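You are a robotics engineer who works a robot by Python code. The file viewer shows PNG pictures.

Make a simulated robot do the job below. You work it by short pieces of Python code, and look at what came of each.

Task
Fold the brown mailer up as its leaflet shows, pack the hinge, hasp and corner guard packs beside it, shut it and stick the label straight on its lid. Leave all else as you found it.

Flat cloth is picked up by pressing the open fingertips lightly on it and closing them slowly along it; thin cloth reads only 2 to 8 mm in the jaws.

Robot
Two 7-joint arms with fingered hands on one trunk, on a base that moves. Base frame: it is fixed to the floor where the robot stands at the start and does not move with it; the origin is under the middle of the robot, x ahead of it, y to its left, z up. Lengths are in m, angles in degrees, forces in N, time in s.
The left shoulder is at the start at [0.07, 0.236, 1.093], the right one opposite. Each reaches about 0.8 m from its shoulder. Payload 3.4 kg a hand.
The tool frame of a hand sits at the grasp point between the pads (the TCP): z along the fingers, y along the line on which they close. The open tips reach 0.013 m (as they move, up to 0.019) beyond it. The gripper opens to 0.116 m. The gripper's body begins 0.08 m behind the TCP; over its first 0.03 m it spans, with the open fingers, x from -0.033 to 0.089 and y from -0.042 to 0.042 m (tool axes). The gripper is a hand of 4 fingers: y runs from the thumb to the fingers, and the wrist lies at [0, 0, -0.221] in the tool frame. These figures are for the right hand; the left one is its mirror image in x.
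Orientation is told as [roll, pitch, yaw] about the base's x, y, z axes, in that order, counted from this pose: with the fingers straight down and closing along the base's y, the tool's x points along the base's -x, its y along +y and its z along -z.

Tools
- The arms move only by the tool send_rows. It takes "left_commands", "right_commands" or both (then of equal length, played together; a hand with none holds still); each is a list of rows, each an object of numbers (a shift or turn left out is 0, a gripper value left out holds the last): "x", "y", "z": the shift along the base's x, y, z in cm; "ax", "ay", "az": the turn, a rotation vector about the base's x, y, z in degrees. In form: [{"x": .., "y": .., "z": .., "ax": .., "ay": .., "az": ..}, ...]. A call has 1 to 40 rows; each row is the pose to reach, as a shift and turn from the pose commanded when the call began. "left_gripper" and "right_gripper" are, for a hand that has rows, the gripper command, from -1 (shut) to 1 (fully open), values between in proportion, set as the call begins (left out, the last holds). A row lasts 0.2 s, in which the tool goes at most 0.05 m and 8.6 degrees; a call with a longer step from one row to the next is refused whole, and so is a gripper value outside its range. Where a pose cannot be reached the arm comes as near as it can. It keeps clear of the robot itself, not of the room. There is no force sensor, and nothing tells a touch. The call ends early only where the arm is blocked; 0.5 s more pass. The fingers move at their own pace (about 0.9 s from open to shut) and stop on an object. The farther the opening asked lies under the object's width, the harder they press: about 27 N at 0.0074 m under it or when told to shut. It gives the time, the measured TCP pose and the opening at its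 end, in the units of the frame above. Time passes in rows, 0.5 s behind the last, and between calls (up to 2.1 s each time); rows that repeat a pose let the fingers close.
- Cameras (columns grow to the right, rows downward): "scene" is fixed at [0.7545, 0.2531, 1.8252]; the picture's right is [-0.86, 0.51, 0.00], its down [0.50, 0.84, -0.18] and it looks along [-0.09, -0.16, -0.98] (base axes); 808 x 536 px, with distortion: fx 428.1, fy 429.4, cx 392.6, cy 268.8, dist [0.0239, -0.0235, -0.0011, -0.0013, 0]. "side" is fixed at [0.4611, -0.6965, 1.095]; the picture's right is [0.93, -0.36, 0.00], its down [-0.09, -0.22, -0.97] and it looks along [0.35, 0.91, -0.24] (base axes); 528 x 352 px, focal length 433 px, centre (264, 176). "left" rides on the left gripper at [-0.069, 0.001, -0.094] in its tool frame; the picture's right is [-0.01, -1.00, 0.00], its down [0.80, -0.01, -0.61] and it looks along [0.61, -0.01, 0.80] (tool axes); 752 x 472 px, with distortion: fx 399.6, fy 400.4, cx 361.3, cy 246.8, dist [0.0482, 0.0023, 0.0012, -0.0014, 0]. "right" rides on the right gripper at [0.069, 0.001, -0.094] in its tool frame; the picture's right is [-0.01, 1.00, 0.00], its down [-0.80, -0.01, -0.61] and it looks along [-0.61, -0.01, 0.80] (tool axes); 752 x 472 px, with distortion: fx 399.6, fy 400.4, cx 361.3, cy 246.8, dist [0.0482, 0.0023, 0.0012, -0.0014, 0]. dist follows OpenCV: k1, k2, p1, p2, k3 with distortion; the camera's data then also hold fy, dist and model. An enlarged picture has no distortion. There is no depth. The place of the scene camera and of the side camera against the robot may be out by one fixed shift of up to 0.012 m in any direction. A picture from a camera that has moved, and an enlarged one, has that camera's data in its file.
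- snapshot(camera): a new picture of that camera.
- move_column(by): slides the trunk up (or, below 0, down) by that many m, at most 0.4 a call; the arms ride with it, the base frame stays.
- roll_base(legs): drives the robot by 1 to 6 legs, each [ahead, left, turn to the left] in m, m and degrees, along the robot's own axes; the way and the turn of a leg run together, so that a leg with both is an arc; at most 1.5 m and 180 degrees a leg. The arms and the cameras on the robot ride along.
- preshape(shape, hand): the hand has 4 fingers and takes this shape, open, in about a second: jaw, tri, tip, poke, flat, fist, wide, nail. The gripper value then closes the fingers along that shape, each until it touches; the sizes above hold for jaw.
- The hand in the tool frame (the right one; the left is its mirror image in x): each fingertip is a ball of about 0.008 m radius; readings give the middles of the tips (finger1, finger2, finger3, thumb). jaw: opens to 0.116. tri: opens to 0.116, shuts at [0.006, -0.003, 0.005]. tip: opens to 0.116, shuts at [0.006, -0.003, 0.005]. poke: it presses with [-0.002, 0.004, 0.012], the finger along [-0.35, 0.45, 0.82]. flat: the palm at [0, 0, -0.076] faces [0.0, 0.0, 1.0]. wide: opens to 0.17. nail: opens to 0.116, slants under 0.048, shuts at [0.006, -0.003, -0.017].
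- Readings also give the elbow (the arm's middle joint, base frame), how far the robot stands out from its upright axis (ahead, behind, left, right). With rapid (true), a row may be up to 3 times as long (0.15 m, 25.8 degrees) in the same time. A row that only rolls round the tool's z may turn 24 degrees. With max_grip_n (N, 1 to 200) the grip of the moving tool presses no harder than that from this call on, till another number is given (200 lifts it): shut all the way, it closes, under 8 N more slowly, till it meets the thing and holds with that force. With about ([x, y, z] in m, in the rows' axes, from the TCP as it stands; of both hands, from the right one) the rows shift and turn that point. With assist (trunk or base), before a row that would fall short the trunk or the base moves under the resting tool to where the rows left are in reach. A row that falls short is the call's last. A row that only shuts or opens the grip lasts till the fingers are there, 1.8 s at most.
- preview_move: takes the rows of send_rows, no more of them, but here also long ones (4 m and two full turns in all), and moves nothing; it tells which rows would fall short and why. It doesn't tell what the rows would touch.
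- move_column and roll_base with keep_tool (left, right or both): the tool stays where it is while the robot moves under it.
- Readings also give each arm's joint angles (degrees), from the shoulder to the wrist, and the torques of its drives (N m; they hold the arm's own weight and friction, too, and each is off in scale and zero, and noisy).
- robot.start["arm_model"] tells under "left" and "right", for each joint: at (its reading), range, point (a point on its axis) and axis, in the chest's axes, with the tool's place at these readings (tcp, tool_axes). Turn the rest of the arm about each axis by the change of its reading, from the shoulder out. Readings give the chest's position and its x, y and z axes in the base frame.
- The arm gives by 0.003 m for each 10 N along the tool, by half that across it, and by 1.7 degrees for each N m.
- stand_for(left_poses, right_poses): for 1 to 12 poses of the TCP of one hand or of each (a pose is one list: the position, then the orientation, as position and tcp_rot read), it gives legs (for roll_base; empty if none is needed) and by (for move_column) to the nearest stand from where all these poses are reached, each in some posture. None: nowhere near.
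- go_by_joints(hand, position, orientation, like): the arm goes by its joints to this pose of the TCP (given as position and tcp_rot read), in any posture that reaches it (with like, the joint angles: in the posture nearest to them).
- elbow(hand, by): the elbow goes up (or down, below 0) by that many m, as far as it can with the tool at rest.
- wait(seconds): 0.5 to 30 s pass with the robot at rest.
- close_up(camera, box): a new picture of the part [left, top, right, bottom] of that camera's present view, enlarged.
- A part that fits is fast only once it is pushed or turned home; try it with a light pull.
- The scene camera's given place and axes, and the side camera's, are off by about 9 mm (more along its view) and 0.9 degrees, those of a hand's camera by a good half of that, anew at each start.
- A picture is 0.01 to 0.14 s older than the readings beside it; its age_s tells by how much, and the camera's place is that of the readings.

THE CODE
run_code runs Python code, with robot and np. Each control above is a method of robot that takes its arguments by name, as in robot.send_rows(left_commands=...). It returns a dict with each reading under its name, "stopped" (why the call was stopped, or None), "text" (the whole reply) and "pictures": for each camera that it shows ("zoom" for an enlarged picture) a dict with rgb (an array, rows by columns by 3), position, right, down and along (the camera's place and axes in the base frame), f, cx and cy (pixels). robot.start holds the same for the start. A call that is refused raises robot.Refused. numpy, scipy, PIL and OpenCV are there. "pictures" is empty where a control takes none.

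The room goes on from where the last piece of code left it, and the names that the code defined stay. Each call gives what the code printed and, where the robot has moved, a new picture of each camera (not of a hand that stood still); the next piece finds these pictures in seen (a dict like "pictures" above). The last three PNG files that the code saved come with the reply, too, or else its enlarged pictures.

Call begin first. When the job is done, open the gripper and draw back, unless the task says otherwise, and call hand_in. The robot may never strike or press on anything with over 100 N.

Request:
begin()

```text
The code runs in /workdir/runs/start0.
time_s: 0.0
left_position: [0.3534, 0.4407, 0.9726]
left_tcp_rot: [0.0, 0.2, 0.0]
left_finger_gap: 0.1156
left_shape: jaw
left_fingertips: [[-0.0194, 0.0664, 0.0047], [0.0191, 0.0659, 0.0048], [0.0189, -0.0656, 0.005], [-0.0189, -0.0657, 0.0048]]
left_joint angles: [-13.1, 81.1, 37.5, 114.4, 91.8, -115.6, 110.8]
left_joint torques: [5.67, 9.84, 4.73, 0.45, -0.11, -0.11, -0.04]
left_elbow: [0.0863, 0.5097, 1.0641]
right_position: [0.5371, -0.0268, 1.0014]
right_tcp_rot: [-0.1, 0.0, -0.1]
right_finger_gap: 0.1158
right_shape: jaw
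right_fingertips: [[0.0193, 0.066, 0.005], [-0.0191, 0.0665, 0.0043], [-0.0193, -0.0661, 0.0054], [0.0192, -0.0663, 0.0051]]
right_joint angles: [88.6, 4.8, -60.0, 62.1, 73.5, -115.3, -36.9]
right_joint torques: [17.97, 1.53, 5.41, 2.59, -0.22, 0.29, 0.24]
right_elbow: [0.3463, -0.2352, 1.1016]
trunk travel left (down, up): [-0.6, 0.34]
robot x, y, heading: [-0.0004, -0.0001, -0.1]
stands out: [0.586, 0.263, 0.574, 0.309]
chest position: [0.0021, 0.0031, 1.094]
chest axes: [[1.0, 0.0, -0.0025], [0.0, 1.0, -0.0016], [0.0025, 0.0016, 1.0]]
at 0 s; pictures: scene, right, left, side
```

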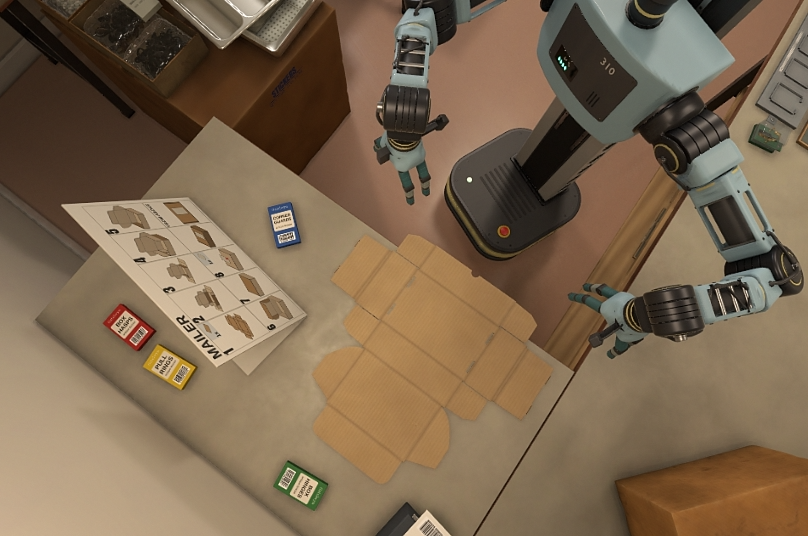

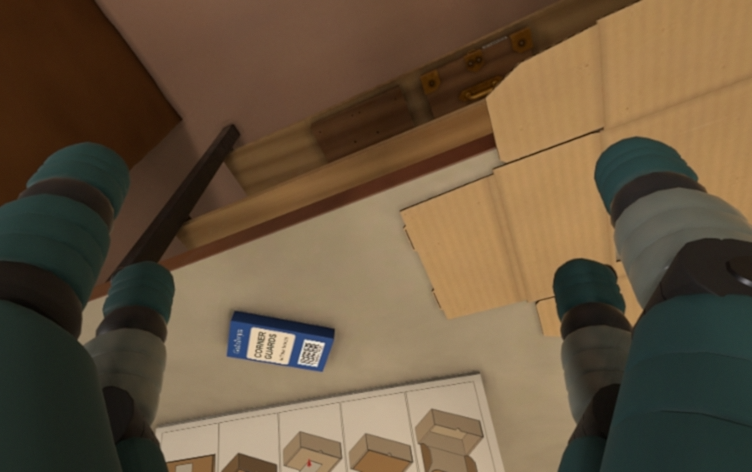

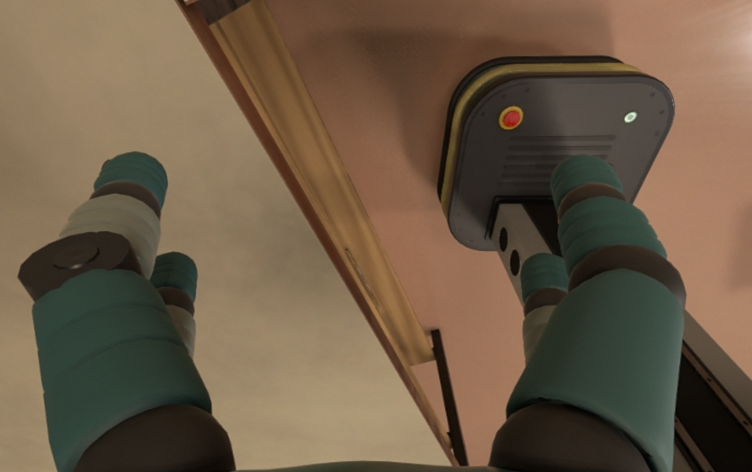

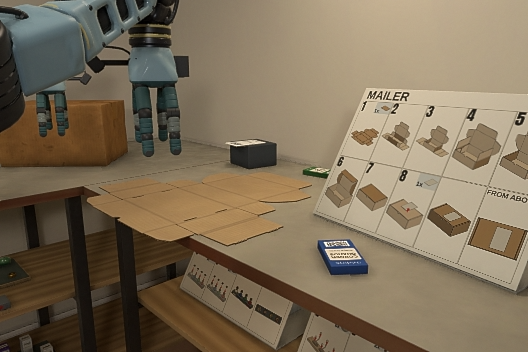

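```python
import numpy as np, cv2, json
from PIL import Image
print(robot.start.keys())
print(robot.start['arm_model'])
def save(p,name):
    Image.fromarray(np.asarray(p['rgb']).astype(np.uint8)).save(name)
r=robot.close_up(camera='side',box=[310,80,440,170]); save(r['pictures']['zoom'],'a.png'); print(r['pictures']['zoom']['rgb'].shape)
r=robot.close_up(camera='side',box=[410,80,528,190]); save(r['pictures']['zoom'],'b.png')
r=robot.close_up(camera='side',box=[310,150,528,295]); save(r['pictures']['zoom'],'c.png')
print({k:v for k,v in r['pictures']['zoom'].items() if k!='rgb'})
```

```text
dict_keys(['stopped', 'text', 'time_s', 'left_position', 'left_tcp_rot', 'left_finger_gap', 'left_shape', 'left_fingertips', 'left_joint angles', 'left_joint torques', 'left_elbow', 'right_position', 'right_tcp_rot', 'right_finger_gap', 'right_shape', 'right_fingertips', 'right_joint angles', 'right_joint torques', 'right_elbow', 'trunk travel left (down, up)', 'robot x, y, heading', 'stands out', 'chest position', 'chest axes', 'pictures', 'arm_model'])
{'left': {'at': [-13.09, 81.06, 37.51, 114.38, 91.8, -115.57, 110.84], 'range': [[-66.0, 170.0], [-23.0, 147.0], [-147.0, 147.0], [2.0, 144.0], [-164.0, 164.0], [-115.0, 115.0], [-172.0, 172.0]], 'point': [[0.0672, 0.1674, 0.0005], [0.0672, 0.2343, 0.0006], [0.0644, 0.3154, -0.0117], [0.0837, 0.5073, -0.0286], [0.1753, 0.5029, 0.0145], [0.3489, 0.4364, 0.1041], [0.3491, 0.4365, 0.0491]], 'axis': [[0.0, -1.0, -0.0016], [0.9746, 0.0004, -0.224], [0.0348, -0.9881, 0.1499], [0.418, -0.1218, -0.9002], [-0.8412, 0.3223, -0.4342], [-0.356, -0.9345, -0.004], [-0.0042, -0.0027, 1.0]], 'slides': [False, False, False, False, False, False, False], 'tcp': [0.3498, 0.437, -0.1173], 'tool_axes': [[-1.0, 0.0002, -0.0042], [0.0002, 1.0, 0.0027], [0.0042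, 0.0027, -1.0]]}, 'right': {'at': [88.59, 4.84, -60.0, 62.09, 73.51, -115.33, -36.92], 'range': [[-66.0, 170.0], [-23.0, 147.0], [-147.0, 147.0], [2.0, 144.0], [-164.0, 164.0], [-115.0, 115.0], [-172.0, 172.0]], 'point': [[0.0672, -0.1709, 0.0], [0.0672, -0.2378, -0.0001], [0.149, -0.2448, -0.0019], [0.3421, -0.2362, 0.0082], [0.4187, -0.1797, 0.0428], [0.5303, -0.0307, 0.1318], [0.5305, -0.0306, 0.0768]], 'axis': [[0.0, -1.0, -0.0016], [-0.0221, 0.0016, -0.9998], [0.9962, -0.0844, -0.0221], [-0.0231, -0.4996, 0.8659], [0.5407, 0.7223, 0.4312], [0.7998, -0.6003, 0.0027], [0.0044, 0.0014, -1.0]], 'slides': [False, False, False, False, False, False, False], 'tcp': [0.5313, -0.0304, -0.0897], 'tool_axes': [[-1.0, -0.0005, -0.0044], [-0.0005, 1.0, 0.0014], [0.0044, 0.0014, -1.0]]}}
(352, 528, 3)
{'position': array([ 0.4611, -0.6965,  1.095 ]), 'right': array([ 0.9346, -0.3556,  0.    ]), 'down': array([-0.0851, -0.2237, -0.9709]), 'along': array([ 0.3453,  0.9075, -0.2394]), 'f': 1048.8, 'cx': -111.4, 'cy': 63.4, 'age_s': 0.023}
at 0 s; pictures: a.png, b.png, c.png
```

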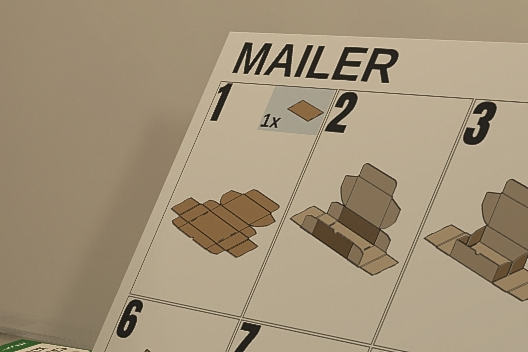

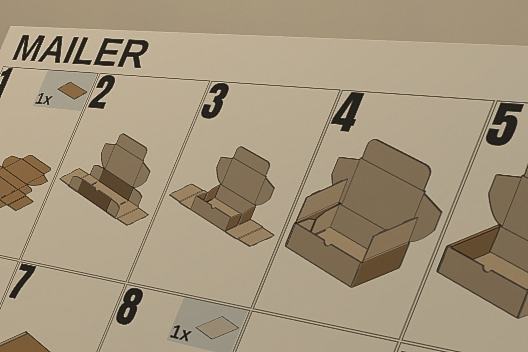

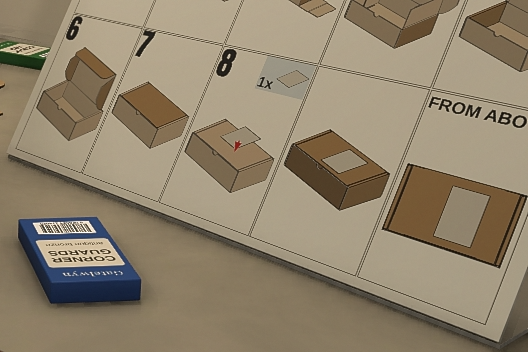

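```python
def zoom(cam,box,name=None):
    p=robot.close_up(camera=cam,box=box)['pictures']['zoom']
    if name: save(p,name)
    return p
ims=[]
for b in [[345,115,405,155],[375,115,435,155],[405,115,465,160],[445,110,520,175],[490,115,528,185],[320,165,380,215],[350,170,410,220],[380,175,450,235]]:
    p=zoom('side',b); ims.append(cv2.resize(p['rgb'],(528,352)) if p['rgb'].shape[:2]!=(352,528) else p['rgb'])
    print(p['rgb'].shape)
Image.fromarray(np.vstack([np.hstack(ims[0:2]),np.hstack(ims[2:4])])).save('a.png')
Image.fromarray(np.vstack([np.hstack(ims[4:6]),np.hstack(ims[6:8])])).save('b.png')
p=zoom('scene',[240,220,660,500],'c.png')
```

```text
(352, 528, 3)
(352, 528, 3)
(352, 528, 3)
(352, 528, 3)
(352, 528, 3)
(352, 528, 3)
(352, 528, 3)
(352, 528, 3)
at 0 s; pictures: a.png, b.png, c.png
```

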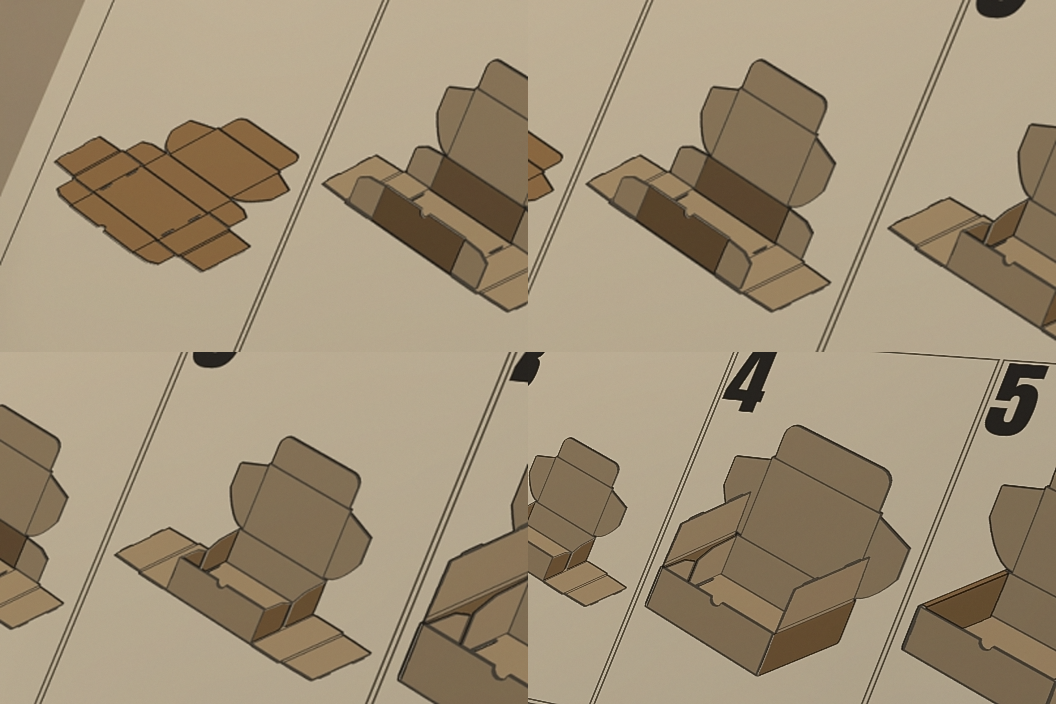

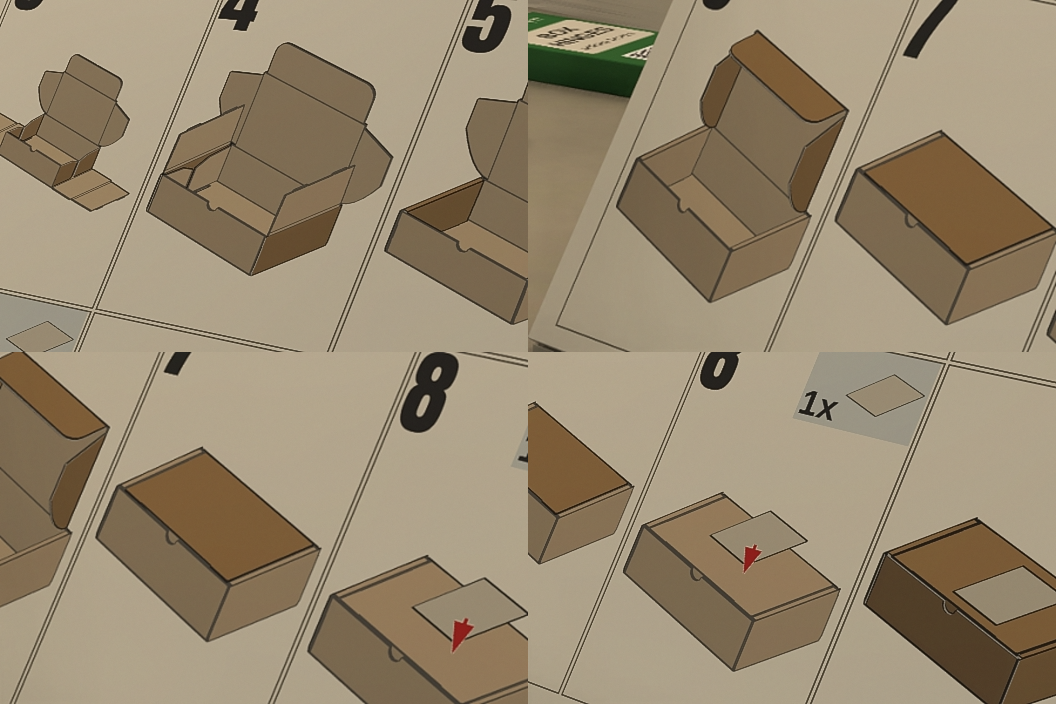

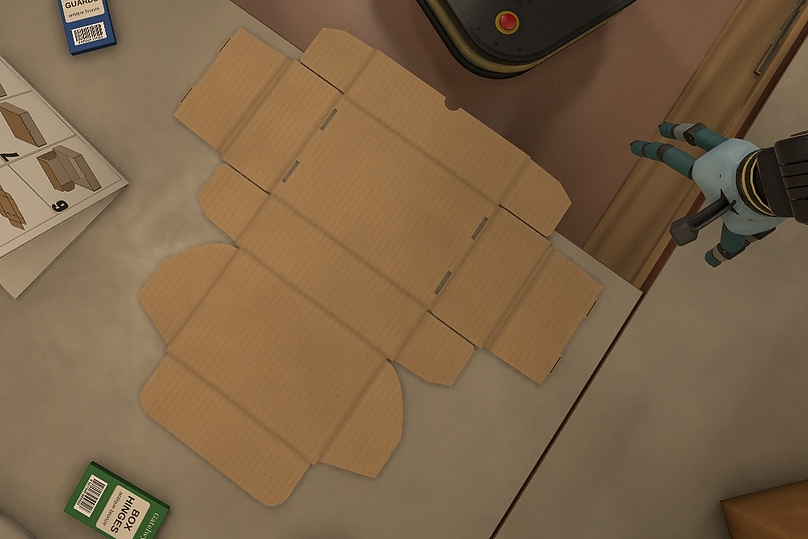

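```python
S=robot.start['pictures']
for k,p in S.items(): print(k,{a:b for a,b in p.items() if a!='rgb'})
def ray(p,u,v):
    f=p['f']; fy=p.get('fy',f)
    if p.get('dist') is not None:
        K=np.array([[f,0,p['cx']],[0,fy,p['cy']],[0,0,1.]])
        x,y=cv2.undistortPoints(np.array([[[u,v]]],float),K,np.array(p['dist'],float))[0,0]
    else: x,y=(u-p['cx'])/f,(v-p['cy'])/fy
    d=np.array(p['along'])+x*np.array(p['right'])+y*np.array(p['down'])
    return np.array(p['position'],float),d/np.linalg.norm(d)
def onz(p,u,v,z):
    o,d=ray(p,u,v); return o+d*(z-o[2])/d[2]
def tri(*obs):
    A=np.zeros((3,3));b=np.zeros(3);R=[]
    for p,u,v in obs:
        o,d=ray(p,u,v);M=np.eye(3)-np.outer(d,d);A+=M;b+=M@o;R.append((o,M))
    X=np.linalg.solve(A,b)
    return X,[round(float(np.linalg.norm(M@(X-o))),4) for o,M in R]
def proj(p,X):
    X=np.atleast_2d(np.array(X,float))-np.array(p['position'])
    c=np.stack([X@np.array(p['right']),X@np.array(p['down']),X@np.array(p['along'])],1)
    f=p['f']; fy=p.get('fy',f)
    K=np.array([[f,0,p['cx']],[0,fy,p['cy']],[0,0,1.]])
    d=np.array(p['dist'],float) if p.get('dist') is not None else np.zeros(5)
    return cv2.projectPoints(c,np.zeros(3),np.zeros(3),K,d)[0][:,0]
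np.set_printoptions(precision=4,suppress=True,linewidth=150)
print(tri((S['scene'],330,279),(S['right'],446,318),(S['side'],227,245)))
print(tri((S['scene'],364,235),(S['right'],401,211)))
print(tri((S['scene'],307,315),(S['right'],480,372),(S['side'],313,213)))
p1=zoom('scene',[80,180,340,400],'a.png')
p2=zoom('scene',[250,420,500,536],'b.png')
p3=zoom('side',[200,120,350,220],'c.png')
```

```text
scene {'position': array([0.7545, 0.2531, 1.8252]), 'right': array([-0.8596,  0.511 ,  0.    ]), 'down': array([ 0.5023,  0.8448, -0.1845]), 'along': array([-0.0943, -0.1586, -0.9828]), 'f': 428.1, 'cx': 392.6, 'cy': 268.8, 'fy': 429.4, 'dist': array([ 0.0239, -0.0235, -0.0011, -0.0013,  0.    ]), 'model': 'radial', 'age_s': 0.051}
right {'position': array([ 0.4676, -0.0271,  1.0963]), 'right': array([ 8.4e-03,  1.0e+00, -7.0e-04]), 'down': array([ 0.7945, -0.0063,  0.6073]), 'along': array([ 0.6073, -0.0057, -0.7945]), 'f': 399.6, 'cx': 361.3, 'cy': 246.8, 'fy': 400.4, 'dist': array([ 0.0482,  0.0023,  0.0012, -0.0014,  0.    ]), 'model': 'radial', 'age_s': 0.047}
left {'position': array([0.4247, 0.4407, 1.0673]), 'right': array([ 0.0069, -1.    ,  0.0012]), 'down': array([-0.7937, -0.0047,  0.6084]), 'along': array([-0.6084, -0.0051, -0.7936]), 'f': 399.6, 'cx': 361.3, 'cy': 246.8, 'fy': 400.4, 'dist': array([ 0.0482,  0.0023,  0.0012, -0.0014,  0.    ]), 'model': 'radial', 'age_s': 0.032}
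side {'position': array([ 0.4611, -0.6965,  1.095 ]), 'right': array([ 0.9346, -0.3556,  0.    ]), 'down': array([-0.0851, -0.2237, -0.9709]), 'along': array([ 0.3453,  0.9075, -0.2394]), 'f': 433.0, 'cx': 264.0, 'cy': 176.0, 'age_s': 0.023}
(array([0.7455, 0.0471, 0.7974]), [0.056, 0.0334, 0.081])
(array([ 0.6662, -0.0074,  0.7971]), [0.016, 0.016])
(array([0.8806, 0.0954, 0.8014]), [0.0172, 0.0159, 0.009])
at 0 s; pictures: a.png, b.png, c.png
```

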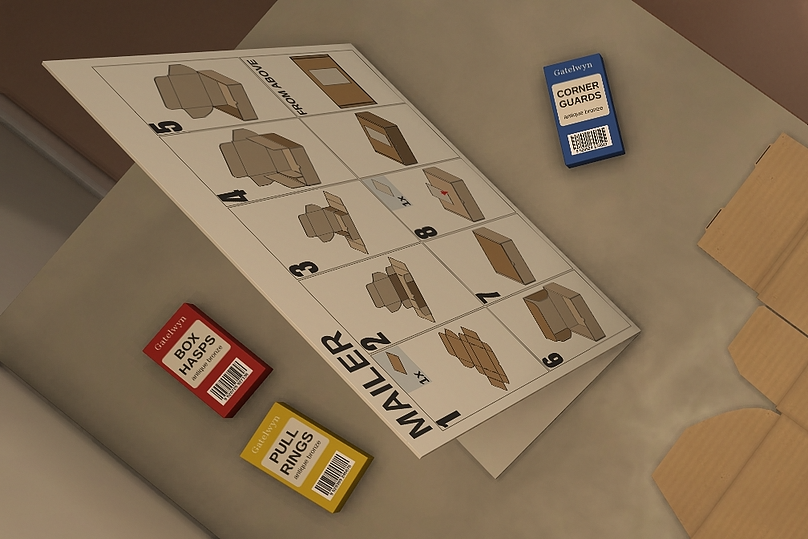

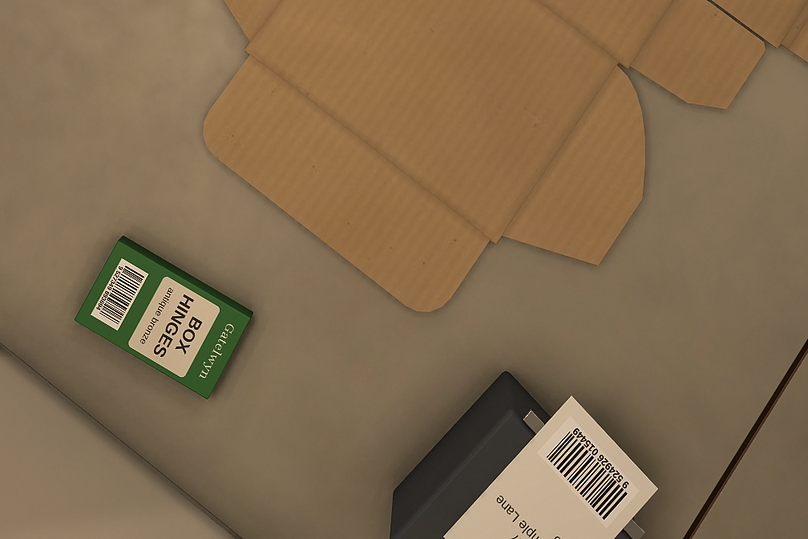

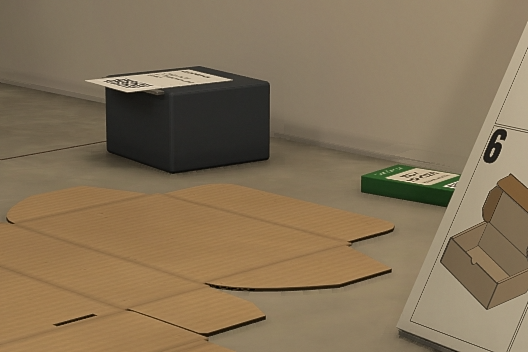

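```python
def ortho(p,z,xr,yr,res=0.001,grid=0.1,name=None,R=None,o=None):
    # picture up=+x, left=+y  (optionally in frame R,o)
    xs=np.arange(xr[1],xr[0],-res); ys=np.arange(yr[1],yr[0],-res)
    X,Y=np.meshgrid(xs,ys,indexing='ij')
    P=np.stack([X.ravel(),Y.ravel(),np.full(X.size,z)],1)
    if R is not None: P=P@R.T+o
    Q=P-np.array(p['position'])
    a=Q@np.array(p['right']);b=Q@np.array(p['down']);c=Q@np.array(p['along'])
    c=np.where(c>1e-3,c,1e-3)
    x=a/c;y=b/c
    if p.get('dist') is not None:
        k1,k2,p1,p2,k3=p['dist']; r2=x*x+y*y
        bad=r2>2
        s=1+k1*r2+k2*r2*r2
        x,y=x*s+2*p1*x*y+p2*(r2+2*x*x),y*s+p1*(r2+2*y*y)+2*p2*x*y
        x[bad]=1e3
    u=(x*p['f']+p['cx']).reshape(X.shape).astype(np.float32); v=(y*p.get('fy',p['f'])+p['cy']).reshape(X.shape).astype(np.float32)
    im=cv2.remap(np.asarray(p['rgb']).astype(np.uint8),u,v,cv2.INTER_LINEAR)
    if grid:
        ov=im.copy()
        for g in np.arange(np.ceil(xr[0]/grid)*grid,xr[1],grid):
            r=int(round((xr[1]-g)/res)); cv2.line(ov,(0,r),(im.shape[1],r),(0,255,255),1); cv2.putText(im,'%.2f'%g,(2,r-2),0,0.4,(255,255,0),1);cv2.putText(ov,'%.2f'%g,(2,r-2),0,0.4,(255,255,0),1)
        for g in np.arange(np.ceil(yr[0]/grid)*grid,yr[1],grid):
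            c_=int(round((yr[1]-g)/res)); cv2.line(ov,(c_,0),(c_,im.shape[0]),(0,255,255),1); cv2.putText(im,'%.2f'%g,(c_+2,12),0,0.4,(255,255,0),1);cv2.putText(ov,'%.2f'%g,(c_+2,12),0,0.4,(255,255,0),1)
        im=cv2.addWeighted(im,0.7,ov,0.3,0)
    if name: Image.fromarray(im).save(name)
    return im
ortho(S['scene'],0.80,(-0.2,1.6),(-0.8,1.1),res=0.0018,name='a.png');
ortho(S['right'],0.80,(0.4,1.1),(-0.5,0.5),res=0.0012,name='b.png');
```

```text
at 0 s; pictures: a.png, b.png
```

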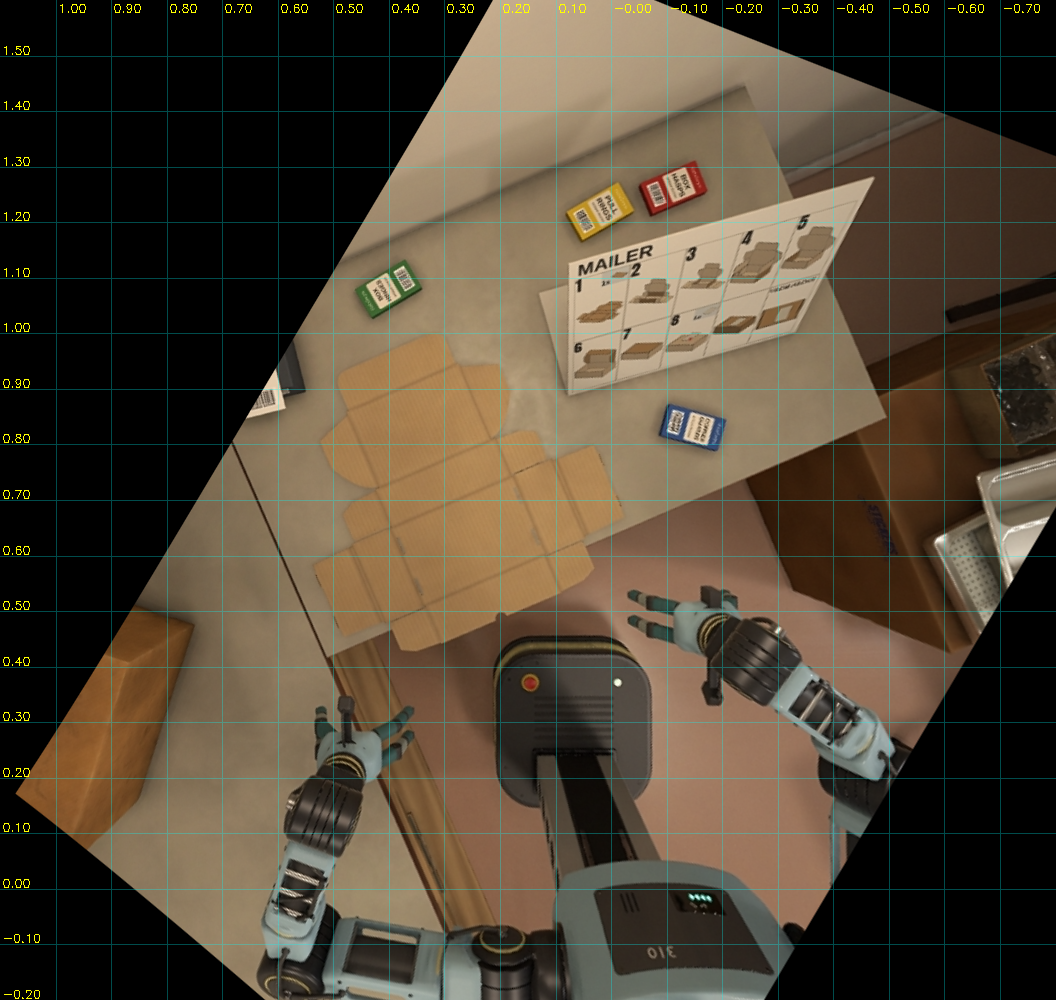

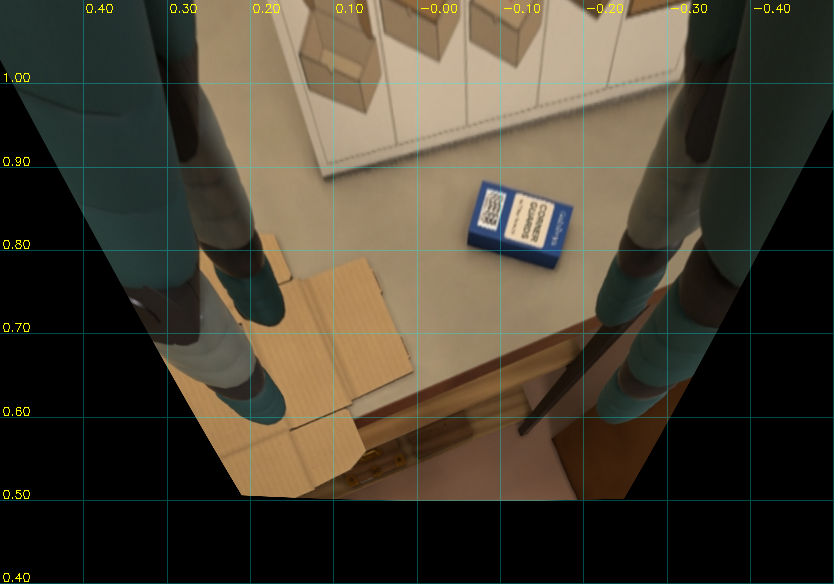

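```python
from scipy.spatial.transform import Rotation as Rot, Slerp
R0=np.diag([-1.,1,-1])
def rpy2R(r): return Rot.from_euler('xyz',r,degrees=True).as_matrix()@R0
def R2rpy(R): return Rot.from_matrix(R@R0.T).as_euler('xyz',degrees=True)
last=dict(robot.start); cmd={}
def meas(h,r=None):
    r=r or last
    return np.array(r[h+'_position'],float),rpy2R(r[h+'_tcp_rot'])
def sync(*hs):
    for h in hs or ('left','right'): cmd[h]=meas(h)
def upd(r):
    global last
    last=dict(last); last.update(r)
    if r.get('stopped'): print('STOPPED:',r['stopped'])
    return r
sync()
r=upd(robot.move_column(by=0.2)); print(r['text'])
r=upd(robot.roll_base(legs=[[0,0,23],[0.2,-0.015,0]])); print(r['text']); sync()
```

```text
time_s: 3.0
left_position: [0.3545, 0.4391, 1.1716]
left_tcp_rot: [-0.1, 0.2, 0.0]
left_finger_gap: 0.1156
left_shape: jaw
left_fingertips: [[-0.0194, 0.0664, 0.0047], [0.0191, 0.0659, 0.0048], [0.0189, -0.0656, 0.005], [-0.0189, -0.0657, 0.0048]]
left_joint angles: [-12.7, 80.9, 37.1, 114.4, 91.7, -115.6, 110.9]
left_joint torques: [6.16, 10.06, 5.07, 0.45, -0.05, -0.14, 0.01]
left_elbow: [0.0876, 0.5108, 1.2645]
right_position: [0.5365, -0.0269, 1.1992]
right_tcp_rot: [-0.2, 0.1, -0.1]
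right_finger_gap: 0.1158
right_shape: jaw
right_fingertips: [[0.0193, 0.066, 0.005], [-0.0191, 0.0665, 0.0043], [-0.0193, -0.0661, 0.0054], [0.0192, -0.0663, 0.0051]]
right_joint angles: [88.2, 4.8, -59.6, 62.2, 73.0, -115.6, -37.0]
right_joint torques: [18.8, 1.52, 5.54, 2.49, -0.16, 0.18, 0.35]
right_elbow: [0.3453, -0.2351, 1.3]
trunk travel left (down, up): [-0.8, 0.14]
robot x, y, heading: [-0.0004, -0.0001, -0.1]
stands out: [0.587, 0.263, 0.574, 0.309]
chest position: [0.0032, 0.002, 1.2936]
chest axes: [[1.0, 0.0, -0.0027], [0.0, 1.0, -0.0017], [0.0027, 0.0017, 1.0]]
time_s: 6.7
left_position: [0.3381, 0.6067, 1.1725]
left_tcp_rot: [0.0, 0.0, 23.0]
left_finger_gap: 0.1156
left_shape: jaw
left_fingertips: [[-0.0194, 0.0664, 0.0047], [0.0191, 0.0659, 0.0048], [0.0189, -0.0656, 0.005], [-0.0189, -0.0657, 0.0048]]
left_joint angles: [-12.7, 80.8, 37.2, 114.5, 91.6, -115.8, 110.8]
left_joint torques: [5.85, 10.5, 4.48, 0.27, -0.08, 0.06, -0.03]
left_elbow: [0.0685, 0.5621, 1.2624]
right_position: [0.689, 0.2475, 1.2009]
right_tcp_rot: [-0.1, 0.1, 23.0]
right_finger_gap: 0.1158
right_shape: jaw
right_fingertips: [[0.0193, 0.066, 0.005], [-0.0191, 0.0665, 0.0043], [-0.0193, -0.0661, 0.0054], [0.0192, -0.0663, 0.0051]]
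right_joint angles: [88.3, 4.7, -59.6, 62.2, 73.0, -115.6, -36.9]
right_joint torques: [18.69, 1.47, 5.39, 2.11, -0.2, 0.32, 0.29]
right_elbow: [0.5928, -0.0184, 1.3003]
trunk travel left (down, up): [-0.8, 0.14]
robot x, y, heading: [0.1862, 0.0583, 22.9]
stands out: [0.586, 0.263, 0.574, 0.308]
chest position: [0.1873, 0.0656, 1.2942]
chest axes: [[0.9206, 0.3905, -0.0019], [-0.3905, 0.9206, -0.0016], [0.0012, 0.0022, 1.0]]
at 7 s; pictures: scene, right, left, side
```

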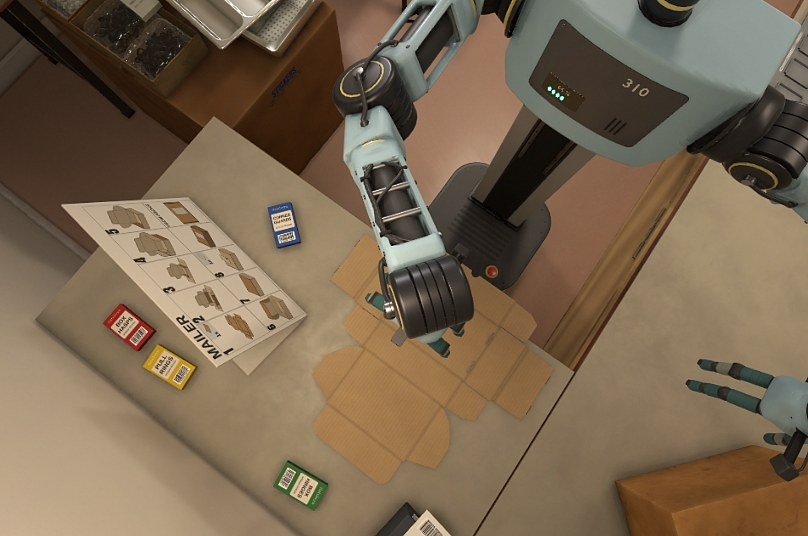

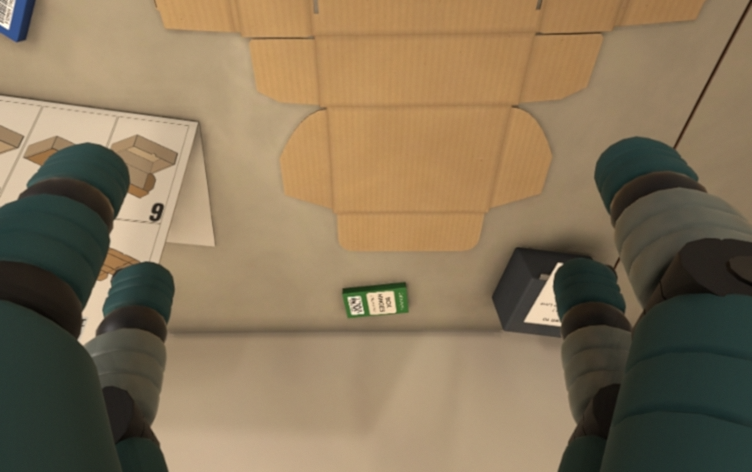

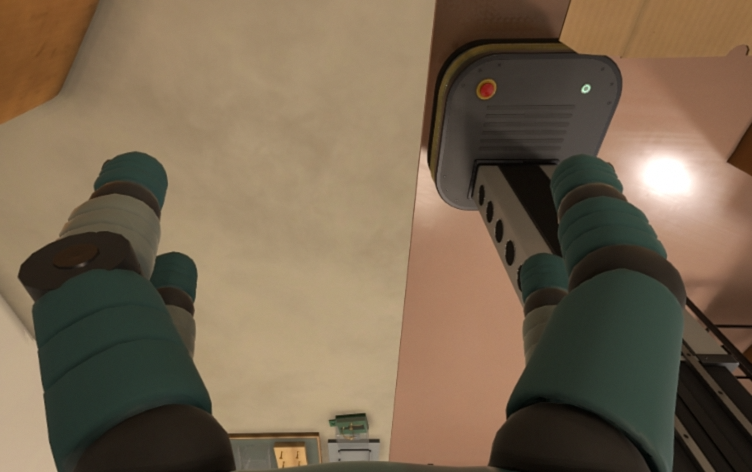

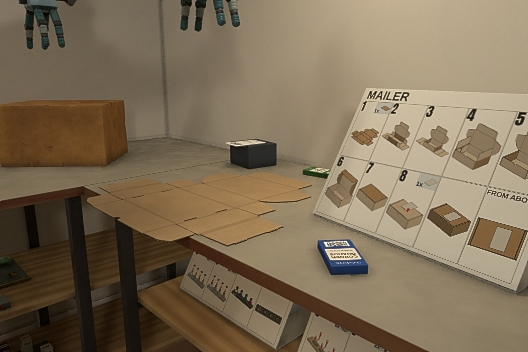

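```python
TH=23.0
RT=Rot.from_euler('z',TH,degrees=True).as_matrix()
def A(v): return np.array(v,float)
def T2B(p): return RT@A(p)
def B2T(p): return RT.T@A(p)
def O(r=0,p=0,y=0): return rpy2R([r,p,y])          # orientation in table frame
def rv(axis,deg): 
    a=A(axis); return Rot.from_rotvec(a/np.linalg.norm(a)*np.radians(deg)).as_matrix()
def Ozy(z,y):
    z=A(z);z/=np.linalg.norm(z);y=A(y);y=y-z*(y@z);y/=np.linalg.norm(y);return np.stack([np.cross(y,z),y,z],1)
def cur(h): p,R=cmd[h]; return RT.T@p,RT.T@R
def mT(h): p,R=meas(h); return RT.T@p,RT.T@R
def ang(Ra,Rb): return np.degrees(Rot.from_matrix(Ra@Rb.T).magnitude())
def interp(a,b,n):
    rvv=Rot.from_matrix(b[1]@a[1].T).as_rotvec()
    return [(a[0]+(b[0]-a[0])*k/n,Rot.from_rotvec(rvv*k/n).as_matrix()@a[1]) for k in range(1,n+1)]
def norm_wp(h,w):
    if w is None: return None
    if isinstance(w,tuple): w=[w]
    out=[];prev=cur(h)
    for p,R in w:
        prev=(prev[0] if p is None else A(p),prev[1] if R is None else A(R)); out.append(prev)
    return out
def plan(L,Rr,v,w):
    W={h:norm_wp(h,x) for h,x in (('left',L),('right',Rr)) if x is not None}
    n=max(len(x) for x in W.values())
    for h in W: W[h]=W[h]+[W[h][-1]]*(n-len(W[h]))
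    P={h:[] for h in W};prev={h:cur(h) for h in W}
    for i in range(n):
        k=1
        for h in W: k=max(k,int(np.ceil(np.linalg.norm(W[h][i][0]-prev[h][0])/v-1e-6)),int(np.ceil(ang(W[h][i][1],prev[h][1])/w-1e-6)))
        for h in W: P[h]+=interp(prev[h],W[h][i],k); prev[h]=W[h][i]
    return P
def rows(h,poses):
    p0,Rc=cmd[h];out=[]
    for p,R in poses:
        d=(RT@p-p0)*100; a=np.degrees(Rot.from_matrix(RT@R@Rc.T).as_rotvec())
        out.append(dict(x=float(d[0]),y=float(d[1]),z=float(d[2]),ax=float(a[0]),ay=float(a[1]),az=float(a[2])))
    return out
def stat(*hs):
    for h in hs or ('left','right'):
        p,R=mT(h);pc,Rc=cur(h)
        print(h,'p',p,'rpy',R2rpy(R).round(1),'err mm',((p-pc)*1000).round(1),'deg %.1f'%ang(R,Rc),'gap',last[h+'_finger_gap'],'q',last[h+'_joint angles'])
def mv(L=None,R=None,v=0.035,w=7.5,gl=None,gr=None,hold=0,quiet=False,**kw):
    if gl is not None and L is None: L=(None,None)
    if gr is not None and R is None: R=(None,None)
    P=plan(L,R,v,w)
    for h in P: P[h]+=[P[h][-1]]*hold
    n=len(next(iter(P.values())));i=0
    while i<n:
        j=min(n,i+40);a={}
        for h in P:
            rr=rows(h,P[h][i:j])
            a[h+'_commands']=rr
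        # keep rotation vectors below 170 deg in one call
        big=[k for h in P for k,q in enumerate(a[h+'_commands']) if np.linalg.norm([q['ax'],q['ay'],q['az']])>160]
        if big:
            j=i+max(1,min(big))
            for h in P: a[h+'_commands']=a[h+'_commands'][:j-i]
        if i==0:
            if gl is not None: a['left_gripper']=float(gl)
            if gr is not None: a['right_gripper']=float(gr)
        r=upd(robot.send_rows(**a,**kw))
        for h in P: cmd[h]=(RT@P[h][j-1][0],RT@P[h][j-1][1])
        bad=r.get('stopped') or any(np.linalg.norm(meas(h)[0]-cmd[h][0])>0.015 or ang(meas(h)[1],cmd[h][1])>6 for h in P)
        if bad:
            print('!! off target at rows',i,j,'of',n); print(r['text']); stat(*P); sync(*P); raise RuntimeError('move fell short')
        i=j
    if not quiet: stat(*P)
    return r
def pv(L=None,R=None,v=0.045,w=8):
    a={}
    for h,x in (('left',L),('right',R)):
        if x is not None: a[h+'_commands']=rows(h,norm_wp(h,x))
    r=robot.preview_move(**a); print(r['text']); return r
def gap(g): return float(np.clip(g/0.058-1,-1,1))
def snap(c):
    p=robot.snapshot(camera=c)['pictures'][c]; return p
stat()
pv(R=[((0.62,0.0,1.12),O(0,0,0))])
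pv(R=[((0.62,0.0,1.08),O(0,30,0))])
pv(R=[((0.62,-0.1,1.08),O(0,0,60))])
pv(L=[((0.55,0.25,1.12),O(0,0,-90))])
pv(L=[((0.55,0.25,1.12),O(0,0,90))])
```

```text
left p [0.5483 0.4264 1.1725] rpy [0. 0. 0.] err mm [0. 0. 0.] deg 0.0 gap 0.1156 q [-12.7, 80.8, 37.2, 114.5, 91.6, -115.8, 110.8]
right p [ 0.7309 -0.0414  1.2009] rpy [-0.1  0.1  0. ] err mm [0. 0. 0.] deg 0.0 gap 0.1158 q [88.3, 4.7, -59.6, 62.2, 73.0, -115.6, -36.9]
every row is in reach
right fingertips at the last pose, as now bent (base frame): [[0.527, 0.293, 1.116], [0.562, 0.308, 1.116], [0.613, 0.187, 1.116], [0.578, 0.172, 1.116]]
every row is in reach
right fingertips at the last pose, as now bent (base frame): [[0.527, 0.293, 1.086], [0.557, 0.306, 1.067], [0.609, 0.185, 1.067], [0.578, 0.172, 1.086]]
every row is in reach
right fingertips at the last pose, as now bent (base frame): [[0.541, 0.137, 1.076], [0.546, 0.175, 1.076], [0.677, 0.159, 1.076], [0.672, 0.121, 1.076]]
every row is in reach
left fingertips at the last pose, as now bent (base frame): [[0.477, 0.451, 1.116], [0.462, 0.486, 1.116], [0.341, 0.435, 1.116], [0.356, 0.4, 1.116]]
left hand would fall short: row 1 (row 1: joint 2, 7 at its end (1 is at the shoulder); short by 0.057 m and 28.0 degrees; another posture of the arm reaches the last pose; with assist the robot looks for a place from which the rows are in reach)
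left fingertips at the last pose, as now bent (base frame): [[0.341, 0.435, 1.116], [0.356, 0.4, 1.116], [0.477, 0.451, 1.116], [0.462, 0.486, 1.116]]
at 7 s; pictures: scene, side
```

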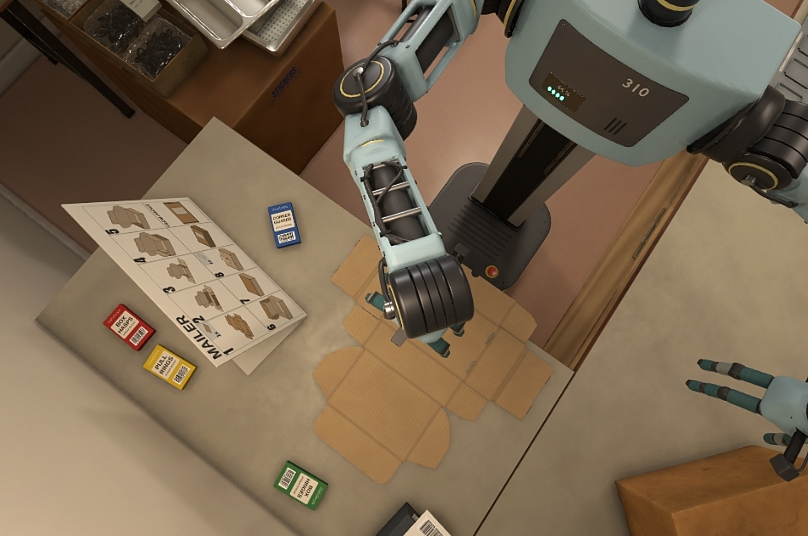

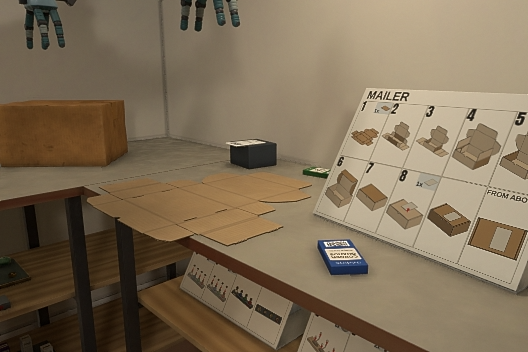

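```python
cal={'right':[],'left':[]}
def shot(h):
    robot.wait(seconds=0.5); p=snap(h); cal[h].append((p,meas(h))); return p
def mosaic(ps,name,cols=2,scale=1):
    ims=[np.asarray(p['rgb'] if isinstance(p,dict) else p).astype(np.uint8) for p in ps]
    H,W=ims[0].shape[:2]; ims=[cv2.resize(i,(W,H)) if i.shape[:2]!=(H,W) else i for i in ims]
    while len(ims)%cols: ims.append(np.zeros_like(ims[0]))
    m=np.vstack([np.hstack(ims[i:i+cols]) for i in range(0,len(ims),cols)])
    if scale!=1: m=cv2.resize(m,None,fx=scale,fy=scale,interpolation=cv2.INTER_AREA)
    Image.fromarray(m).save(name)
for pos,o in [((0.60,0.0,1.10),O(0,10,0)),((0.52,0.0,1.0),O(0,-5,0)),((0.66,-0.16,1.04),O(0,0,70)),((0.62,0.1,1.04),O(0,0,-35))]:
    mv(R=(pos,o)); shot('right')
mosaic([c[0] for c in cal['right']],'a.png')
```

```text
right p [ 0.5994 -0.0017  1.0996] rpy [-0.3  9.7 -0.1] err mm [-0.6 -1.7 -0.4] deg 0.4 gap 0.1158 q [84.9, 13.7, -80.1, 91.0, 94.8, -101.1, -11.7]
right p [ 0.5204 -0.0033  1.003 ] rpy [-0.1 -4.6  0.3] err mm [ 0.4 -3.3  3. ] deg 0.5 gap 0.1158 q [77.2, 18.2, -92.9, 118.2, 71.2, -90.5, 10.1]
right p [ 0.6596 -0.1619  1.0423] rpy [ 0.4 -0.  70.3] err mm [-0.4 -1.9  2.3] deg 0.5 gap 0.1158 q [85.2, 42.4, -89.6, 103.0, 86.3, -88.0, -99.5]
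right p [0.6216 0.0989 1.0401] rpy [ -0.2   0.  -34.9] err mm [ 1.6 -1.1  0.1] deg 0.2 gap 0.1158 q [84.0, -5.9, -88.6, 73.1, 83.7, -90.3, 23.9]
at 19 s; pictures: scene, right, side, a.png
```

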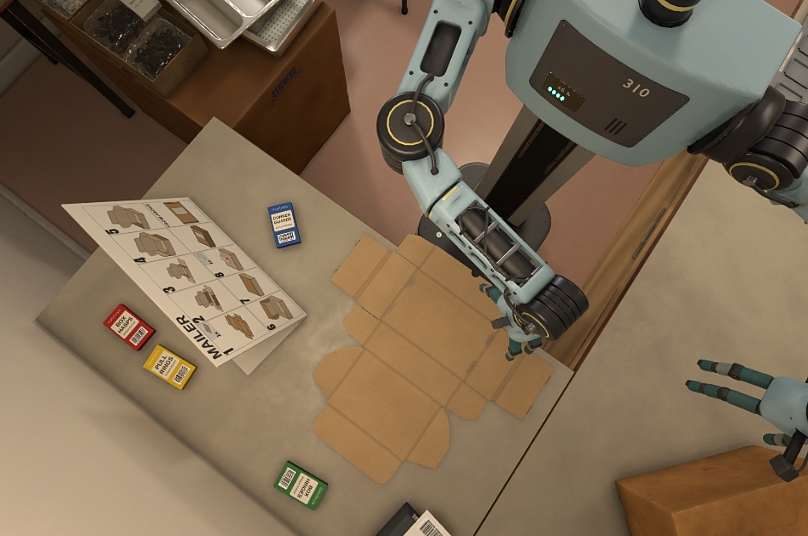

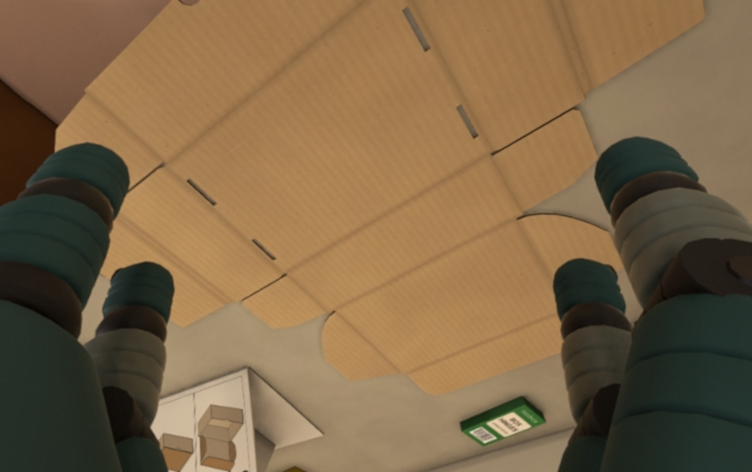

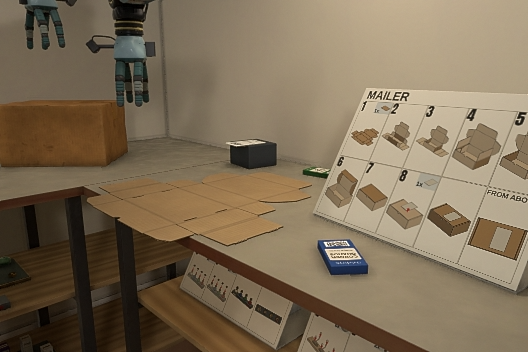

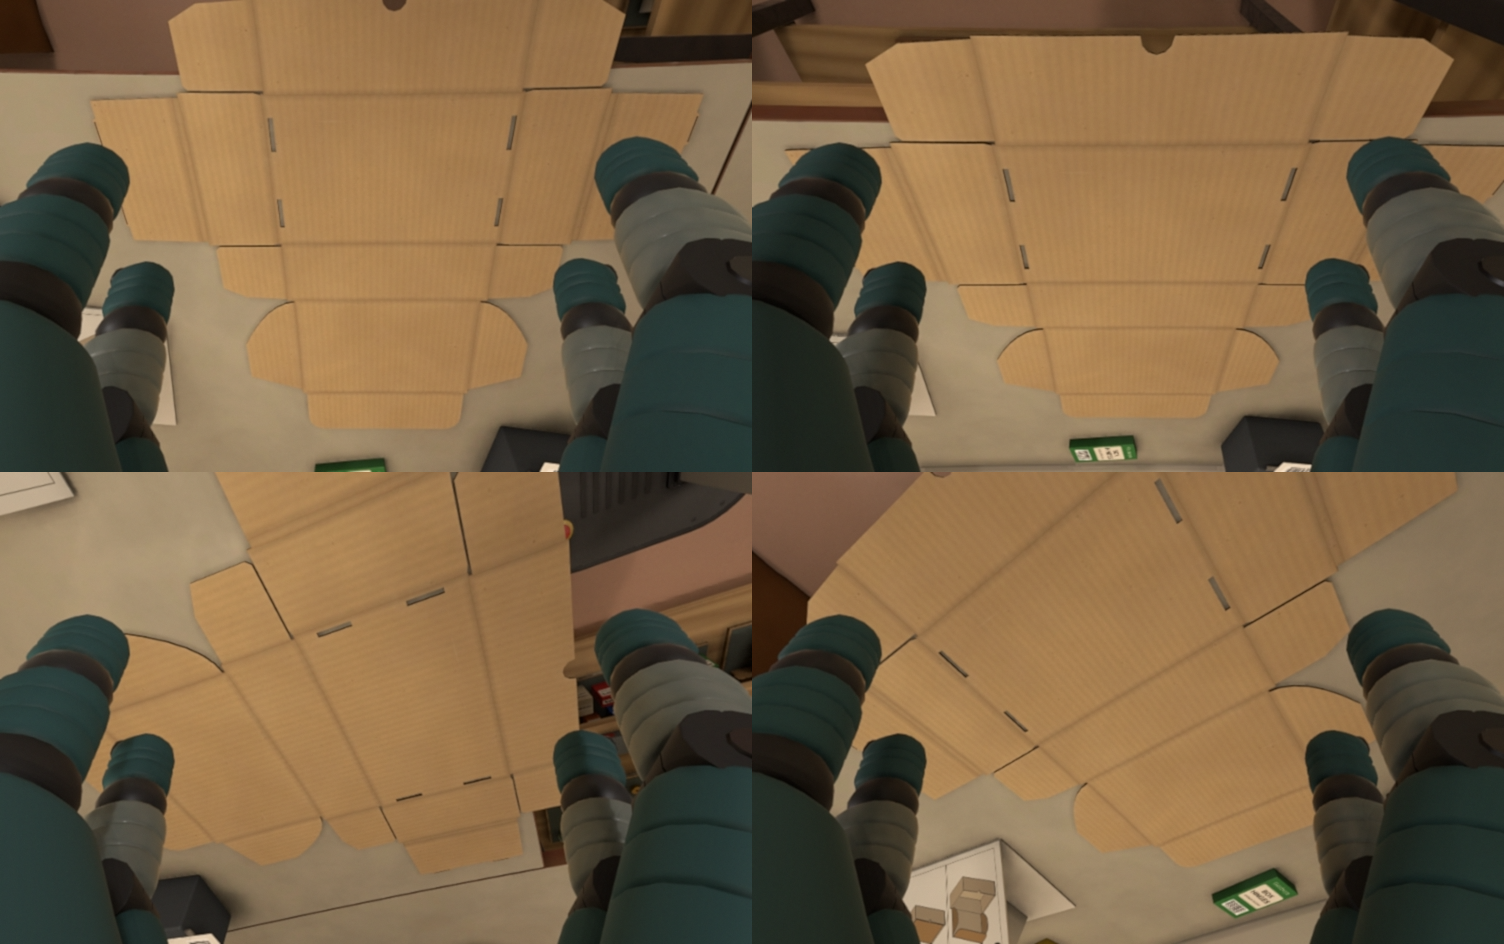

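```python
mv(R=((0.55,-0.28,1.08),O(0,0,0)))
mv(L=[((0.56,0.3,1.12),O(0,0,-60)),((0.62,0.22,1.08),O(0,0,-120))])
for pos,o in [((0.60,0.04,1.10),O(0,-10,180)),((0.52,0.03,1.0),O(0,5,180)),((0.68,0.19,1.04),O(0,0,110)),((0.62,-0.03,1.04),O(0,0,-150))]:
    mv(L=(pos,o)); shot('left')
mosaic([c[0] for c in cal['left']],'a.png')
mv(L=((0.55,0.30,1.08),O(0,0,180)))
```

```text
right p [ 0.5514 -0.2819  1.0804] rpy [-0.1 -0.3  0. ] err mm [ 1.4 -1.9  0.4] deg 0.3 gap 0.1158 q [83.4, 78.5, -82.0, 133.0, 89.8, -91.7, -35.6]
left p [0.6194 0.2153 1.082 ] rpy [  -0.1    0.  -120.2] err mm [-0.6 -4.7  2. ] deg 0.2 gap 0.1156 q [-47.0, 129.3, 41.4, 116.4, 108.8, -68.2, 20.5]
!! off target at rows 0 9 of 9
time_s: 27.5
left_position: [0.5255, 0.3121, 1.0955]
left_tcp_rot: [-1.0, -7.7, -141.9]
left_finger_gap: 0.1156
left_shape: jaw
left_fingertips: [[-0.0194, 0.0664, 0.0047], [0.0191, 0.0659, 0.0048], [0.0189, -0.0656, 0.005], [-0.0189, -0.0657, 0.0048]]
left_joint angles: [-66.3, 146.6, 67.1, 106.7, 114.2, -78.0, -9.5]
left_joint torques: [12.03, 0.09, 4.82, -1.12, -0.06, -0.21, 0.0]
left_elbow: [0.3156, 0.5129, 1.3809]
left hand out of reach, approached as far as the arm can: row 7 (row 7: joint 1, 2 at its end (1 is at the shoulder); short by 0.005 m and 2.0 degrees)
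right_position: [0.6181, -0.047, 1.0806]
right_tcp_rot: [-0.1, -0.3, 23.0]
right_finger_gap: 0.1158
right_shape: jaw
right_fingertips: [[0.0193, 0.066, 0.005], [-0.0191, 0.0665, 0.0043], [-0.0193, -0.0661, 0.0054], [0.0192, -0.0663, 0.0051]]
right_joint angles: [83.7, 78.6, -81.8, 133.3, 90.1, -92.1, -35.4]
right_joint torques: [8.28, 2.15, 6.01, 0.12, -0.28, 0.26, 0.22]
right_elbow: [0.5201, -0.3363, 1.2908]
left joints allow a turn about the tool's z of: [160.0, -180.0]
trunk travel left (down, up): [-0.8, 0.14]
robot x, y, heading: [0.1862, 0.0583, 22.9]
stands out: [0.491, 0.263, 0.433, 0.565]
chest position: [0.1878, 0.0626, 1.2954]
chest axes: [[0.9206, 0.3906, -0.0023], [-0.3906, 0.9206, 0.0006], [0.0023, 0.0003, 1.0]]
left p [0.6057 0.082  1.0955] rpy [  -1.    -7.7 -164.9] err mm [ 5.7 42.  -4.5] deg 15.2 gap 0.1156 q [-66.3, 146.6, 67.1, 106.7, 114.2, -78.0, -9.5]
Traceback (most recent call last):
  File "code8", line 4, in <module>
    mv(L=(pos,o)); shot('left')
    ~~^^^^^^^^^^^
  File "code6", line 67, in mv
    print('!! off target at rows',i,j,'of',n); print(r['text']); stat(*P); sync(*P); raise RuntimeError('move fell short')
                                                                                     ^^^^^^^^^^^^^^^^^^^^^^^^^^^^^^^^^^^^^
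RuntimeError: move fell short
at 27 s; pictures: scene, right, left, side
```

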